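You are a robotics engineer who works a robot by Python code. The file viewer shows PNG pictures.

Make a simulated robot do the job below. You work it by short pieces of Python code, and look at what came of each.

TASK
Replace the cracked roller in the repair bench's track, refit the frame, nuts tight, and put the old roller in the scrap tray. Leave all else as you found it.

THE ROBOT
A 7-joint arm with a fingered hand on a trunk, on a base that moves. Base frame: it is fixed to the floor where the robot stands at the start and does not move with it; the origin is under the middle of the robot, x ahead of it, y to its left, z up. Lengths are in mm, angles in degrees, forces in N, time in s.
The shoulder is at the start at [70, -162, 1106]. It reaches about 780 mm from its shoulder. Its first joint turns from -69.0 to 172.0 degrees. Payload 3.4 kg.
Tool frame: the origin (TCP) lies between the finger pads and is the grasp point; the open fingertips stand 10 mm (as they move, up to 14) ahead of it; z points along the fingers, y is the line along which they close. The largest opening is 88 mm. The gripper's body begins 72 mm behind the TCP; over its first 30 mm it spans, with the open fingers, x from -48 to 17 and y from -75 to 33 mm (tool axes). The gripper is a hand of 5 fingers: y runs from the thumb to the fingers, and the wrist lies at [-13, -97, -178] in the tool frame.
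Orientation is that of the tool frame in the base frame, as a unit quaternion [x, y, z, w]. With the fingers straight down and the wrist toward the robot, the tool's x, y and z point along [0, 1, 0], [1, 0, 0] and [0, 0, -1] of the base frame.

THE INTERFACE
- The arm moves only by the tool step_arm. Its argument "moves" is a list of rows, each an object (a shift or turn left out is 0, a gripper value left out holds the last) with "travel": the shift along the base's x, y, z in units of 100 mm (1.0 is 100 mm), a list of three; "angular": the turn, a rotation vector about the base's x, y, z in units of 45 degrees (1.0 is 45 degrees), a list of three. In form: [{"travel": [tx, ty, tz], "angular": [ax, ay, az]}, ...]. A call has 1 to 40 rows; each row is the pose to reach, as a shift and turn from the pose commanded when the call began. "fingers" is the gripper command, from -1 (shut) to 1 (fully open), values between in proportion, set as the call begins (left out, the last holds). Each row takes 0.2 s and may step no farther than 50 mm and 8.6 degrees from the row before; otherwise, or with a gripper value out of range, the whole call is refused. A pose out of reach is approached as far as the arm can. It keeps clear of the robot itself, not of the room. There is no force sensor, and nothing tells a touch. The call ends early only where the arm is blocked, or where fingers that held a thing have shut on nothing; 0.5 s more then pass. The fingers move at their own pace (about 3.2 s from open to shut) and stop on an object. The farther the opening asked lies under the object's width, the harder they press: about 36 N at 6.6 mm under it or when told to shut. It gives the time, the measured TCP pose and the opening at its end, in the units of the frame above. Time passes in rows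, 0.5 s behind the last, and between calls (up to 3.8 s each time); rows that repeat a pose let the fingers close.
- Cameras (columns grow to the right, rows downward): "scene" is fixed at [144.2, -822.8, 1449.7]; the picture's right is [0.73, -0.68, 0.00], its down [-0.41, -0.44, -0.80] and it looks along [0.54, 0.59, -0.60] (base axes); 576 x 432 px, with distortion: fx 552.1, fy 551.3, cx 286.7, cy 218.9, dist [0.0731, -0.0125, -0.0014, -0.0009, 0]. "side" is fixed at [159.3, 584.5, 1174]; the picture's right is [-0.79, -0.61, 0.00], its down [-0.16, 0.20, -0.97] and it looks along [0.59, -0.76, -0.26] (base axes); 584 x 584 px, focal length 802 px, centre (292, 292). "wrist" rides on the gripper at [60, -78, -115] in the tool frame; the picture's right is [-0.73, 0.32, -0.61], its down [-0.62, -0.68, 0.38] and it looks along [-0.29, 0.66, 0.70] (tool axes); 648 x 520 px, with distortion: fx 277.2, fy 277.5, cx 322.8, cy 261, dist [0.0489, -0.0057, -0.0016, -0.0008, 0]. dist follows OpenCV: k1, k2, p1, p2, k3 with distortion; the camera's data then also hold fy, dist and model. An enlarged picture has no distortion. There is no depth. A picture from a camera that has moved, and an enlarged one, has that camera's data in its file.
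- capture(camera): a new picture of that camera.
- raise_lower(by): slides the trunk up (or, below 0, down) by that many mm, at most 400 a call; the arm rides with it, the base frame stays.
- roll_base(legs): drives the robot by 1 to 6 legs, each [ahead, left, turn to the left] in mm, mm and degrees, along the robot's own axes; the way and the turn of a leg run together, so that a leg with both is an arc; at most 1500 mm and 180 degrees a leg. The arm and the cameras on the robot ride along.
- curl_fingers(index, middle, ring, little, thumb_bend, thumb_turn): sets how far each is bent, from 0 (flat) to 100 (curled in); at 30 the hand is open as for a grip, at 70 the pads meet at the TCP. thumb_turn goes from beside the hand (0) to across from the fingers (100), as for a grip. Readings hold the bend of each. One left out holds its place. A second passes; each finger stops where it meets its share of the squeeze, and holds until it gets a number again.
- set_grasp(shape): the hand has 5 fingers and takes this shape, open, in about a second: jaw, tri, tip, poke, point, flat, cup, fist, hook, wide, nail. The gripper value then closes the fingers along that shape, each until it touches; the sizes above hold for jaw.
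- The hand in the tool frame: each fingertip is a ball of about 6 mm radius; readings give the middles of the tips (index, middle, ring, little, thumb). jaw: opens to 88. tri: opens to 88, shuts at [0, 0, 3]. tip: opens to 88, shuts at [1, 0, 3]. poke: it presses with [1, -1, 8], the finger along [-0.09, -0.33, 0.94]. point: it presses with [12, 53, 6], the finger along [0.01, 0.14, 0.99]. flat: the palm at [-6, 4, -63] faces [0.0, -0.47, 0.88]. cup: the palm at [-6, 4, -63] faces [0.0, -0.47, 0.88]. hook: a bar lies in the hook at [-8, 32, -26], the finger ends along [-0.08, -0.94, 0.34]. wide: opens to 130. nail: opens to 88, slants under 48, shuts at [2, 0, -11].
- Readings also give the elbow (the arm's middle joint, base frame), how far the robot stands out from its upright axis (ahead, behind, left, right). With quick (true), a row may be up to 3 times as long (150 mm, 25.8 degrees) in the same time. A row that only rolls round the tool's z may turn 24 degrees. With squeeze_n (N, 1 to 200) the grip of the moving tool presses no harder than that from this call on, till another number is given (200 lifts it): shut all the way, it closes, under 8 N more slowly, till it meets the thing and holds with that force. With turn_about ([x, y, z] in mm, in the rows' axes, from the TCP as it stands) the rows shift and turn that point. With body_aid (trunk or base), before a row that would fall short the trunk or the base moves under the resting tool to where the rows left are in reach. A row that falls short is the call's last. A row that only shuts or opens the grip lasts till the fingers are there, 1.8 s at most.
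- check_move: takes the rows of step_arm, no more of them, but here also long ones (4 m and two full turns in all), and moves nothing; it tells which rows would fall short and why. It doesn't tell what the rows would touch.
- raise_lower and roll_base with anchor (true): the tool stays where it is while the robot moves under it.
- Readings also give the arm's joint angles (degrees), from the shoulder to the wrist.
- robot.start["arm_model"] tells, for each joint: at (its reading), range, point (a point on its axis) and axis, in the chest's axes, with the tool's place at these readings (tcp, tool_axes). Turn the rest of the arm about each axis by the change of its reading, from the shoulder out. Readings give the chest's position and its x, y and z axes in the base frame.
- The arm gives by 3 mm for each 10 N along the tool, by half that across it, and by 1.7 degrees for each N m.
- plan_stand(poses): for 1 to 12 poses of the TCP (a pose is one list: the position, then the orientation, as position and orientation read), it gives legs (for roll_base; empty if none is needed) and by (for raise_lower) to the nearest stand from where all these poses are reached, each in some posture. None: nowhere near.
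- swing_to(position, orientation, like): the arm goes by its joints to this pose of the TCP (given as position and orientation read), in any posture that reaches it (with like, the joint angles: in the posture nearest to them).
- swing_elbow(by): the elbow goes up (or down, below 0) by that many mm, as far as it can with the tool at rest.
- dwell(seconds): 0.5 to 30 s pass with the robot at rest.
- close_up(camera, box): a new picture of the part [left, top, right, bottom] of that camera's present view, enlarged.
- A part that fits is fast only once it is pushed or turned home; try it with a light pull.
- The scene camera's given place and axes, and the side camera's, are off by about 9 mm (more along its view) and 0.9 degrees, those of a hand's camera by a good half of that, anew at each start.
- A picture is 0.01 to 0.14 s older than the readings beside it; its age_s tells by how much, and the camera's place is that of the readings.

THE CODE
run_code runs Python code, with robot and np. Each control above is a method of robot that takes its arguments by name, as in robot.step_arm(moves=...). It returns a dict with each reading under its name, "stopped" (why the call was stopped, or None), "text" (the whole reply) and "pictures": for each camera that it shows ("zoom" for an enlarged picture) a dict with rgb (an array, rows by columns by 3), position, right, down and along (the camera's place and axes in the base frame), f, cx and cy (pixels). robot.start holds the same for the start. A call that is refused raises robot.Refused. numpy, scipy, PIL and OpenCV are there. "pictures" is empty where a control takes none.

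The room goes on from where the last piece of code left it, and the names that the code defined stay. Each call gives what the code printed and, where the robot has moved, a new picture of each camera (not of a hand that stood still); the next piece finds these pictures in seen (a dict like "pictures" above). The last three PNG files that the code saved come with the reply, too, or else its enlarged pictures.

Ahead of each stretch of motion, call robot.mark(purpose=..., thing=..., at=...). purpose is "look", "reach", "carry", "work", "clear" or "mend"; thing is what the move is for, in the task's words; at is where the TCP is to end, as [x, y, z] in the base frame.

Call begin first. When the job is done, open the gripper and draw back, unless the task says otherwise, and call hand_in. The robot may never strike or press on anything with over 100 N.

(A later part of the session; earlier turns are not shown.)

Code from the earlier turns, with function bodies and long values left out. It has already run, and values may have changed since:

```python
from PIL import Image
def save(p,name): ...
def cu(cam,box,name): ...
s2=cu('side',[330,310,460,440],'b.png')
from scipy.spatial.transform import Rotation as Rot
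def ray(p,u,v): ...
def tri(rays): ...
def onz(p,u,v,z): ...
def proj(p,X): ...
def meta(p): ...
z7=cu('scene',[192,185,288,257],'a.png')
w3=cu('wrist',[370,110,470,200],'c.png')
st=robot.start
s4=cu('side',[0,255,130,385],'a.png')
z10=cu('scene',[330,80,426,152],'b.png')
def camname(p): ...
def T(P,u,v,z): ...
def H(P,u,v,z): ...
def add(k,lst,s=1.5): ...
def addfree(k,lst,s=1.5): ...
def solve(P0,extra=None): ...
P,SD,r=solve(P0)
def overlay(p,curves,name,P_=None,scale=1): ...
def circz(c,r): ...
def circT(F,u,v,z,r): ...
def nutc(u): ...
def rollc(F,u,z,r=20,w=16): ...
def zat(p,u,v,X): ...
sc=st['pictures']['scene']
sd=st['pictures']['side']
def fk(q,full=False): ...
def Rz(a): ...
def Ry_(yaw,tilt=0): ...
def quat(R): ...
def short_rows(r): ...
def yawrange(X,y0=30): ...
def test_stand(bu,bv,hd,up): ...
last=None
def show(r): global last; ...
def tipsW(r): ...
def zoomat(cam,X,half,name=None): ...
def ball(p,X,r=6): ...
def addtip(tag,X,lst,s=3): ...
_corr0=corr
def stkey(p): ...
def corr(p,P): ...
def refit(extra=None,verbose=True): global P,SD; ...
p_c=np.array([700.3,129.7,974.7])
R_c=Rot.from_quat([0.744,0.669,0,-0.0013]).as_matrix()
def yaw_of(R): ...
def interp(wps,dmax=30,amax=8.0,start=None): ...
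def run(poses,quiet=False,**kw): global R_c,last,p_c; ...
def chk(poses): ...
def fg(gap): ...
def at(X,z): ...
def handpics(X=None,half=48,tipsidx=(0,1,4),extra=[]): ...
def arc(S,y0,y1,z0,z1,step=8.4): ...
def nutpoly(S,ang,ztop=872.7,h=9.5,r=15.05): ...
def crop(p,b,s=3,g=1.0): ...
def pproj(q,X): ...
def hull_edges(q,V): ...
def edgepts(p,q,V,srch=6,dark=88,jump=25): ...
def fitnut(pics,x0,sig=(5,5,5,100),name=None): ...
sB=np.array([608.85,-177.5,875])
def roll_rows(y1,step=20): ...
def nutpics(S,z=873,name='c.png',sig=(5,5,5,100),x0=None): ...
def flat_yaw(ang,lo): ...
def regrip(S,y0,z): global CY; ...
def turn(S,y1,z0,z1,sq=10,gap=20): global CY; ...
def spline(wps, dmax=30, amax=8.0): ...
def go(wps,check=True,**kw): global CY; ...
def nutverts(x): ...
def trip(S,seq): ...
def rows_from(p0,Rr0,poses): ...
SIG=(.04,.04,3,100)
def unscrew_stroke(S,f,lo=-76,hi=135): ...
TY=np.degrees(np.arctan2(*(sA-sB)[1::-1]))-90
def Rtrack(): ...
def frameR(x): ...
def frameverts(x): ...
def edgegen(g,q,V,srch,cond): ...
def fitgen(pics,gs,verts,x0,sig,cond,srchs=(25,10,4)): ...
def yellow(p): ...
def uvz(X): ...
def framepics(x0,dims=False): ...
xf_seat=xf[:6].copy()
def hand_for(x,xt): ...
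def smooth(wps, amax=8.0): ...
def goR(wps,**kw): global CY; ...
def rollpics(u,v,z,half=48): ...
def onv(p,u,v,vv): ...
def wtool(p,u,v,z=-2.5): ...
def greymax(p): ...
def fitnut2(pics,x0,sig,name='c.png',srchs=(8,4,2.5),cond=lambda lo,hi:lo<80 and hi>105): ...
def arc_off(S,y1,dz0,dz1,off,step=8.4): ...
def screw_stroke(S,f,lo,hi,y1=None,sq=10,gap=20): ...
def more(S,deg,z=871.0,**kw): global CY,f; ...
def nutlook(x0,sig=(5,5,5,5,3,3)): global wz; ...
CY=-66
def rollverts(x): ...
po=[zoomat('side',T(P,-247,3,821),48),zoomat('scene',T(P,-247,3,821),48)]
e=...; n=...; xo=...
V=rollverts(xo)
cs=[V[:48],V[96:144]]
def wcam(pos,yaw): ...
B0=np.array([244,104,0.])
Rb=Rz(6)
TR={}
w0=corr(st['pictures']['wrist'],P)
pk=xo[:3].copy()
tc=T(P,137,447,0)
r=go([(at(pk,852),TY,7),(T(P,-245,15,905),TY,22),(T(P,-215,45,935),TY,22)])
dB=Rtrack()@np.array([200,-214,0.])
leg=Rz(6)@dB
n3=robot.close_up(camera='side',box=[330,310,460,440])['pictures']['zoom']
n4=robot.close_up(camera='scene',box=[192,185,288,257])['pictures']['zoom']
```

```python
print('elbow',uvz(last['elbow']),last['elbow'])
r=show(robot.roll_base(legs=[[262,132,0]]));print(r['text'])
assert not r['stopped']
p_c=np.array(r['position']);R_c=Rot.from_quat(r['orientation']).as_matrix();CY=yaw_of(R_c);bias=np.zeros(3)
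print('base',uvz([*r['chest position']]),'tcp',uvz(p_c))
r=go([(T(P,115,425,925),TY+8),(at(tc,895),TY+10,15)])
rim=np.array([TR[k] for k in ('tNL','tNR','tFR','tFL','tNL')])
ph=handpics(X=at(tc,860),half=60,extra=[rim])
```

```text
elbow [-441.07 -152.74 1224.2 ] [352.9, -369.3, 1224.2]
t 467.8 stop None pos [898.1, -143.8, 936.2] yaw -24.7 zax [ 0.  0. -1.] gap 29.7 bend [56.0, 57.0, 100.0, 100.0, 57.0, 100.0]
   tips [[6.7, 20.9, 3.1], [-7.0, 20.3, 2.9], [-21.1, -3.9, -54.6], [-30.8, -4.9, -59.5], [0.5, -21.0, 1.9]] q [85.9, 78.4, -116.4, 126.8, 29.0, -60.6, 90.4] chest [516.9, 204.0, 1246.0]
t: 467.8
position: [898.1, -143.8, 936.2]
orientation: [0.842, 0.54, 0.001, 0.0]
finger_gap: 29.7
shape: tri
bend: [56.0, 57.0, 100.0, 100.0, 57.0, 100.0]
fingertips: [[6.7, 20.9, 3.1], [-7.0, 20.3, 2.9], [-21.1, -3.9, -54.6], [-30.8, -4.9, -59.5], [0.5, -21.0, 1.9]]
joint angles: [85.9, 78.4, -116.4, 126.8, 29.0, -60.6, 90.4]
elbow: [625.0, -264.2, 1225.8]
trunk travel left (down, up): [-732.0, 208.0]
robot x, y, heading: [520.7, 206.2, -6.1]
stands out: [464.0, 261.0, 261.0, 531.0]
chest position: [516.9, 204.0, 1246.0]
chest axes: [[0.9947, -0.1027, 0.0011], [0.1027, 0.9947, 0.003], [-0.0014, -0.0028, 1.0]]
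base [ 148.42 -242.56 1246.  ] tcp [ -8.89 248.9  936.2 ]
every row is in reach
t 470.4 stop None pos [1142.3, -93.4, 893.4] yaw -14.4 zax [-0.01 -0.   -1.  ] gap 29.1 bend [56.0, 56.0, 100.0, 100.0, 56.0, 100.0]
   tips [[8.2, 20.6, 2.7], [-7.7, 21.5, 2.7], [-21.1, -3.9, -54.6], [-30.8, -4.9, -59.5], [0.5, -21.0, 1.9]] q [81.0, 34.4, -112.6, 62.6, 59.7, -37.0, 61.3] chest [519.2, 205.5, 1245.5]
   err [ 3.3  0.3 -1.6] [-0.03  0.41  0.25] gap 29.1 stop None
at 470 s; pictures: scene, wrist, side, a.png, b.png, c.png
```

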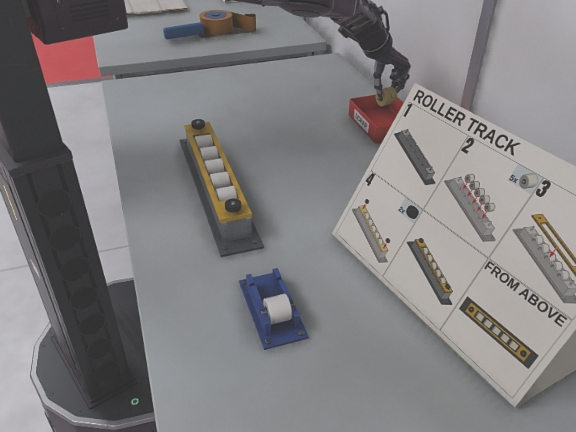

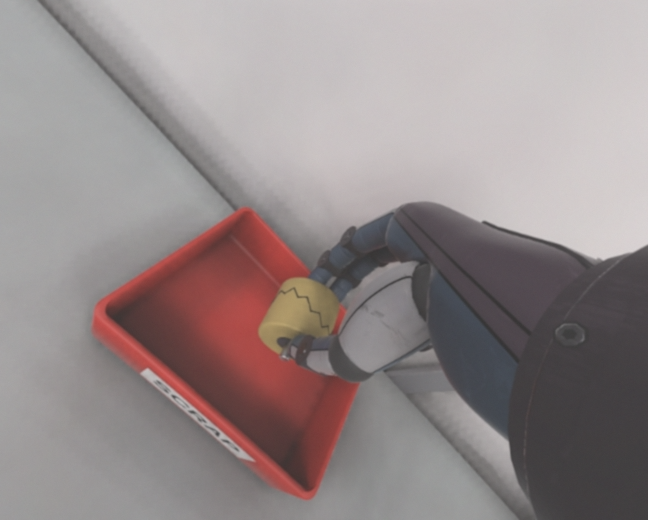

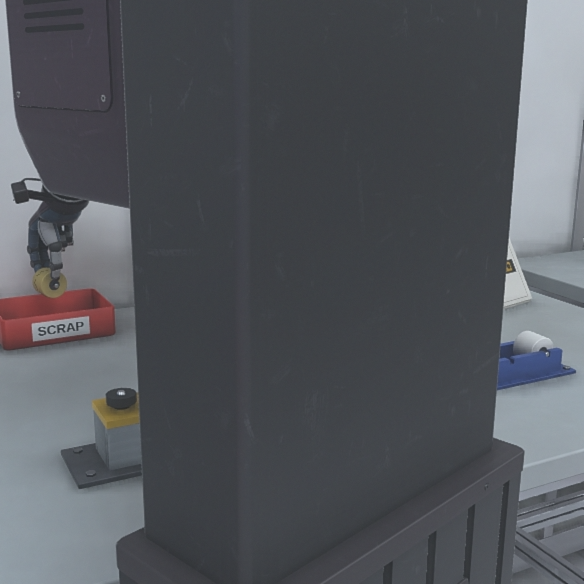

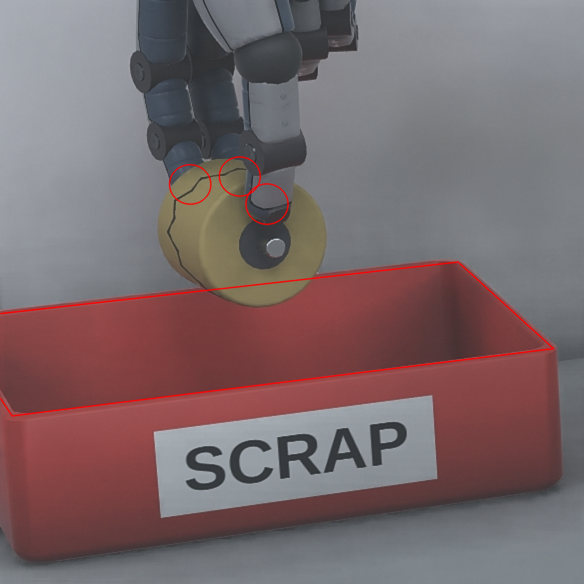

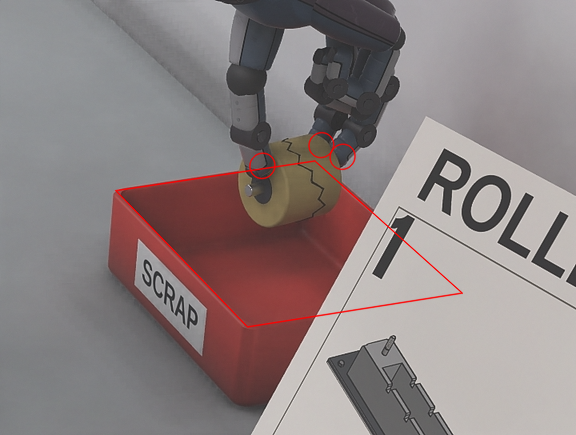

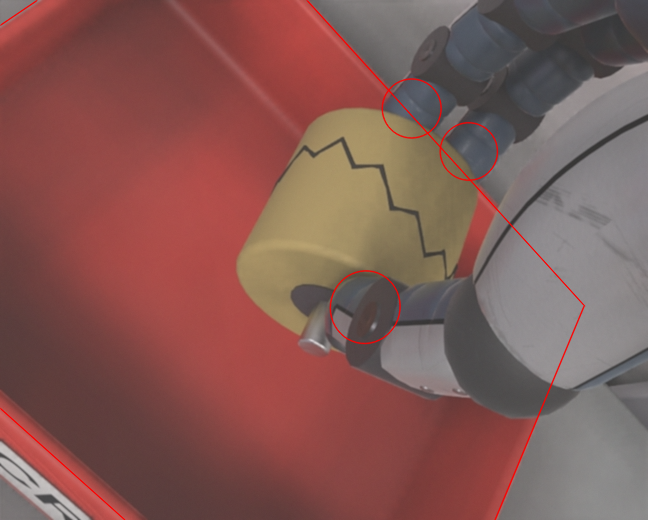

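```python
wm=robot.capture(camera='wrist')['pictures']['wrist']
Xf,e=tri([ray(corr(wm,P),231,233),ray(corr(z10,P),357,168)]);print(Xf,e)
Xp,e=tri([ray(corr(ph[0],P),276,247.5),ray(corr(ph[1],P),248,191)]);print('pin',Xp,uvz(Xp),e)
dz=(805.3+20)-Xp[2];print(dz);assert -60<dz<-45
r=go([(p_c+[-2,0,dz+14],CY,15),(p_c+[-2.5,0,dz],CY,4)])
ph=handpics(X=at(tc,840),half=60)
```

```text
[1221.72  -47.54  807.38] [0.2782908257525295, 0.27829082575258823]
pin [1116.02  -85.67  879.47] [134.77 422.77 879.47] [0.10586277056080347, 0.10586277056068576]
-54.17426729321562
every row is in reach
t 472.2 stop None pos [1139.5, -92.3, 840.3] yaw -14.4 zax [-0. -0. -1.] gap 29.1 bend [57.0, 56.0, 100.0, 100.0, 56.0, 100.0]
   tips [[8.2, 20.6, 2.7], [-7.7, 21.5, 2.7], [-21.1, -3.9, -54.6], [-30.8, -4.9, -59.5], [0.5, -21.0, 1.9]] q [73.7, 30.5, -111.5, 53.6, 57.6, -31.5, 61.2] chest [518.4, 204.7, 1245.0]
   err [ 3.   1.4 -0.5] [-0.05  0.25  0.25] gap 29.1 stop None
at 472 s; pictures: scene, wrist, side, a.png, b.png, c.png
```

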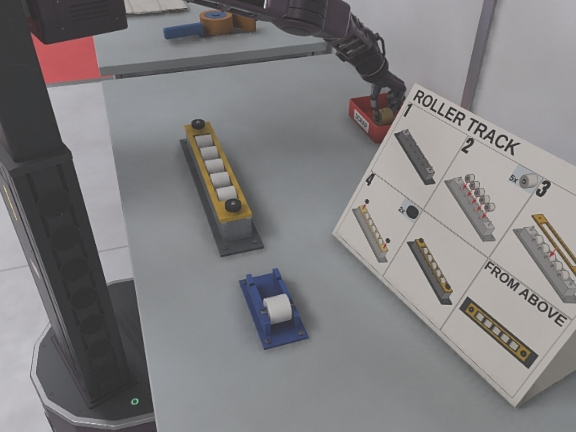

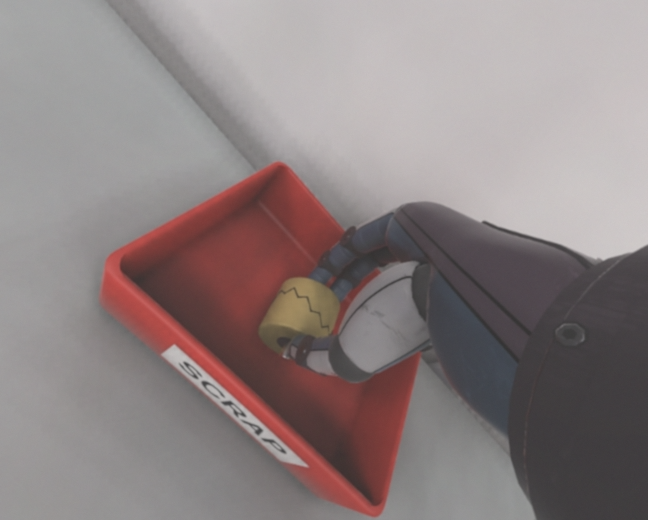

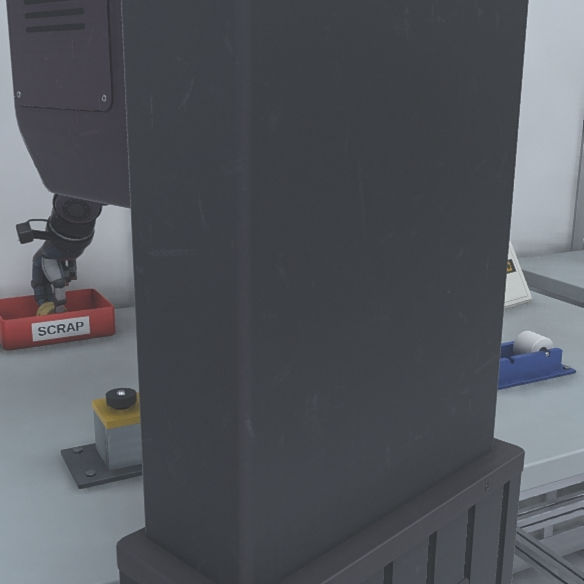

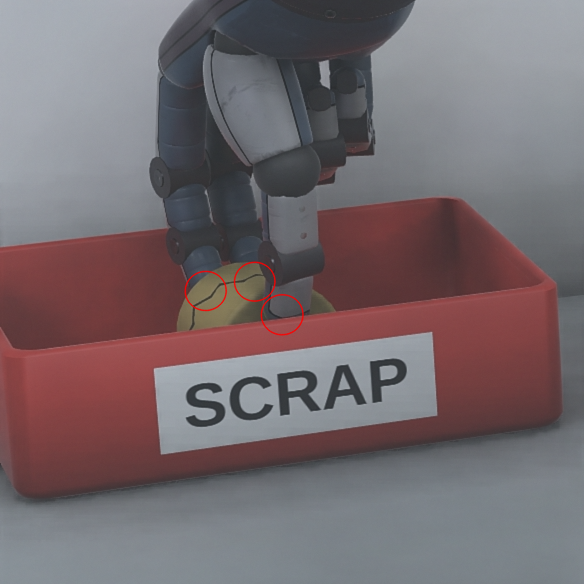

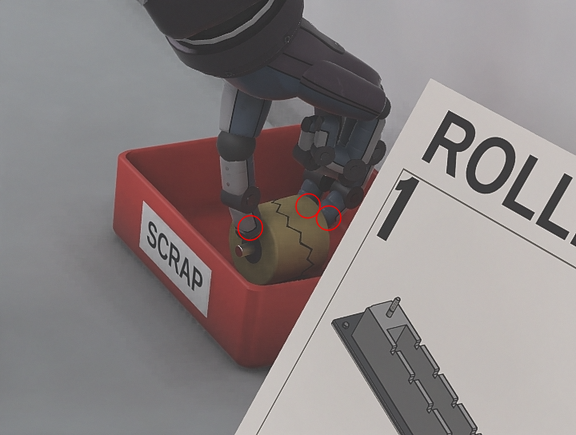

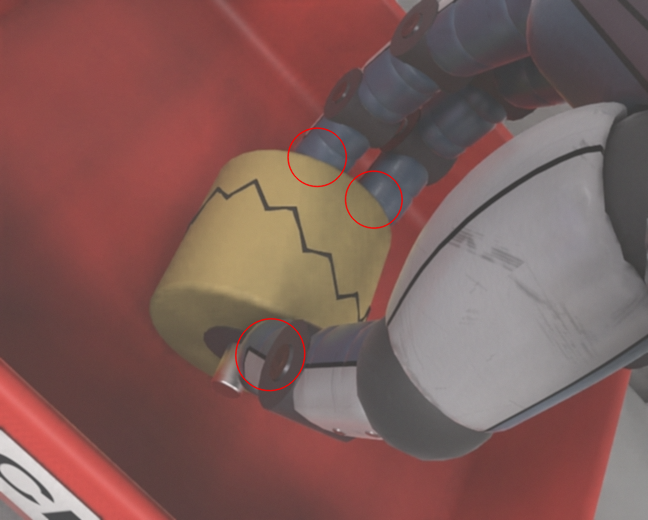

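```python
end=T(P,110,330,985)
robot.mark(purpose='clear',thing='old roller',at=end.tolist())
r=run([(p_c,R_c)],quiet=True,fingers=fg(46))
r=go([(p_c+[0,0,45],CY,14)],quiet=True)
r=go([(T(P,130,420,940),CY,25),(end,CY)],fingers=1)
a=zoomat('scene',at(tc,825),50,'a.png')
b=cu('scene',[160,105,310,265],'b.png')
c=cu('scene',[175,143,271,215],'c.png')
```

```text
err [ 3.   1.3 -1. ] [-0.05  0.25  0.25] gap 45.7 stop None
every row is in reach
   err [1.4 0.3 0.1] [-0.05  0.25  0.25] gap 46.3 stop None
every row is in reach
t 476.2 stop None pos [1024.7, -66.0, 983.2] yaw -14.5 zax [-0. -0. -1.] gap 87.1 bend [32.0, 30.0, 95.0, 96.0, 33.0, 97.0]
   tips [[7.2, 46.0, 4.2], [-6.7, 49.8, 2.8], [-20.9, -5.4, -47.2], [-29.4, -5.9, -52.2], [-0.3, -50.2, 1.0]] q [93.2, 55.4, -111.5, 109.6, 46.5, -59.7, 79.7] chest [518.0, 205.1, 1246.8]
   err [ 3.3  3.5 -1.8] [-0.23  0.11  0.16] gap 87.1 stop None
at 476 s; pictures: scene, wrist, side, a.png, b.png, c.png
```

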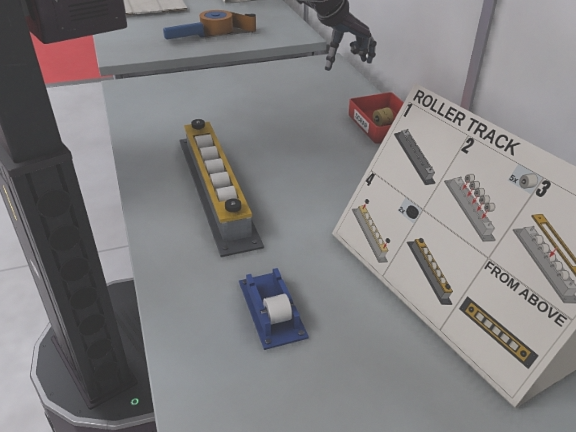

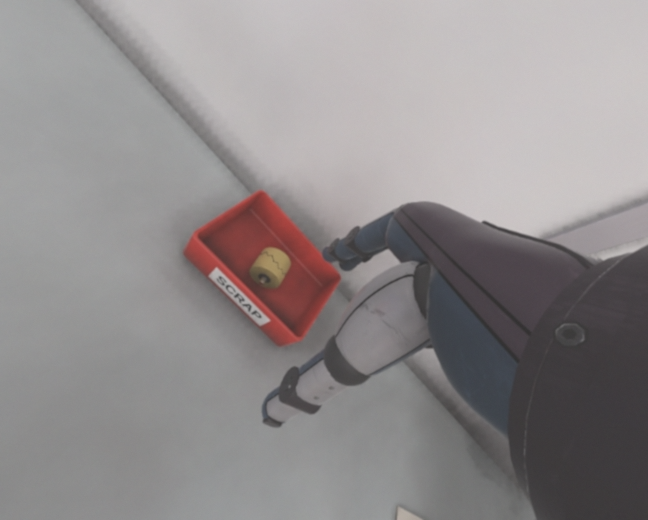

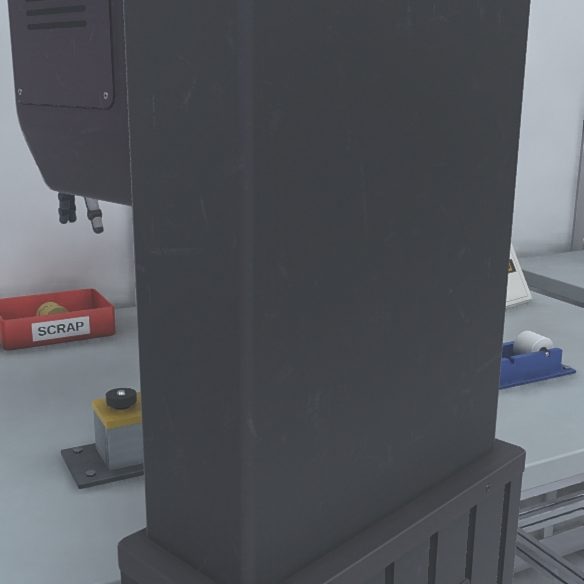

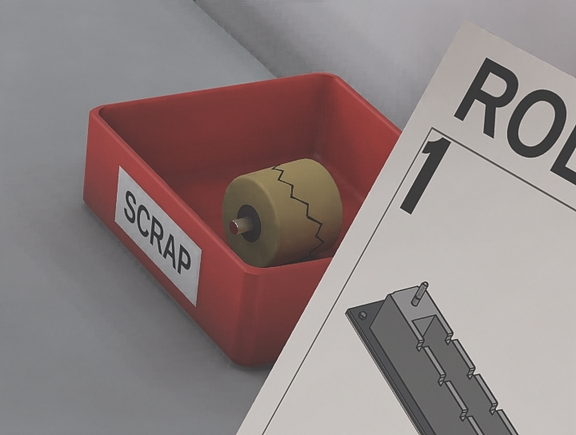

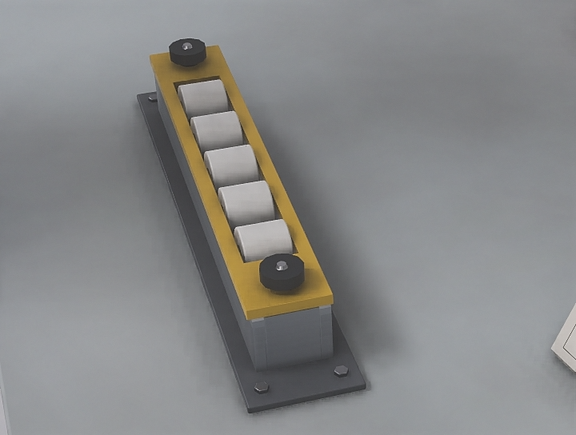

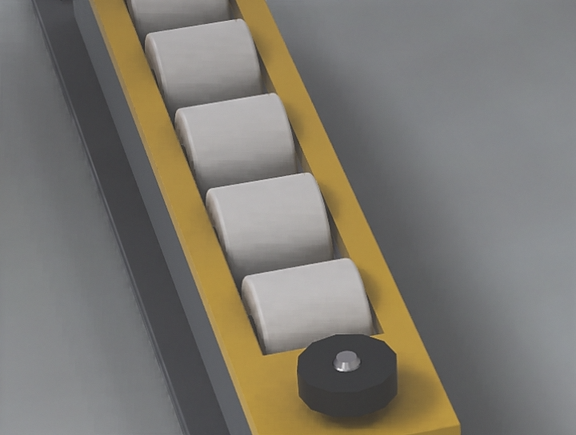

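Request:
hand_in()

```text
Handed in.
```

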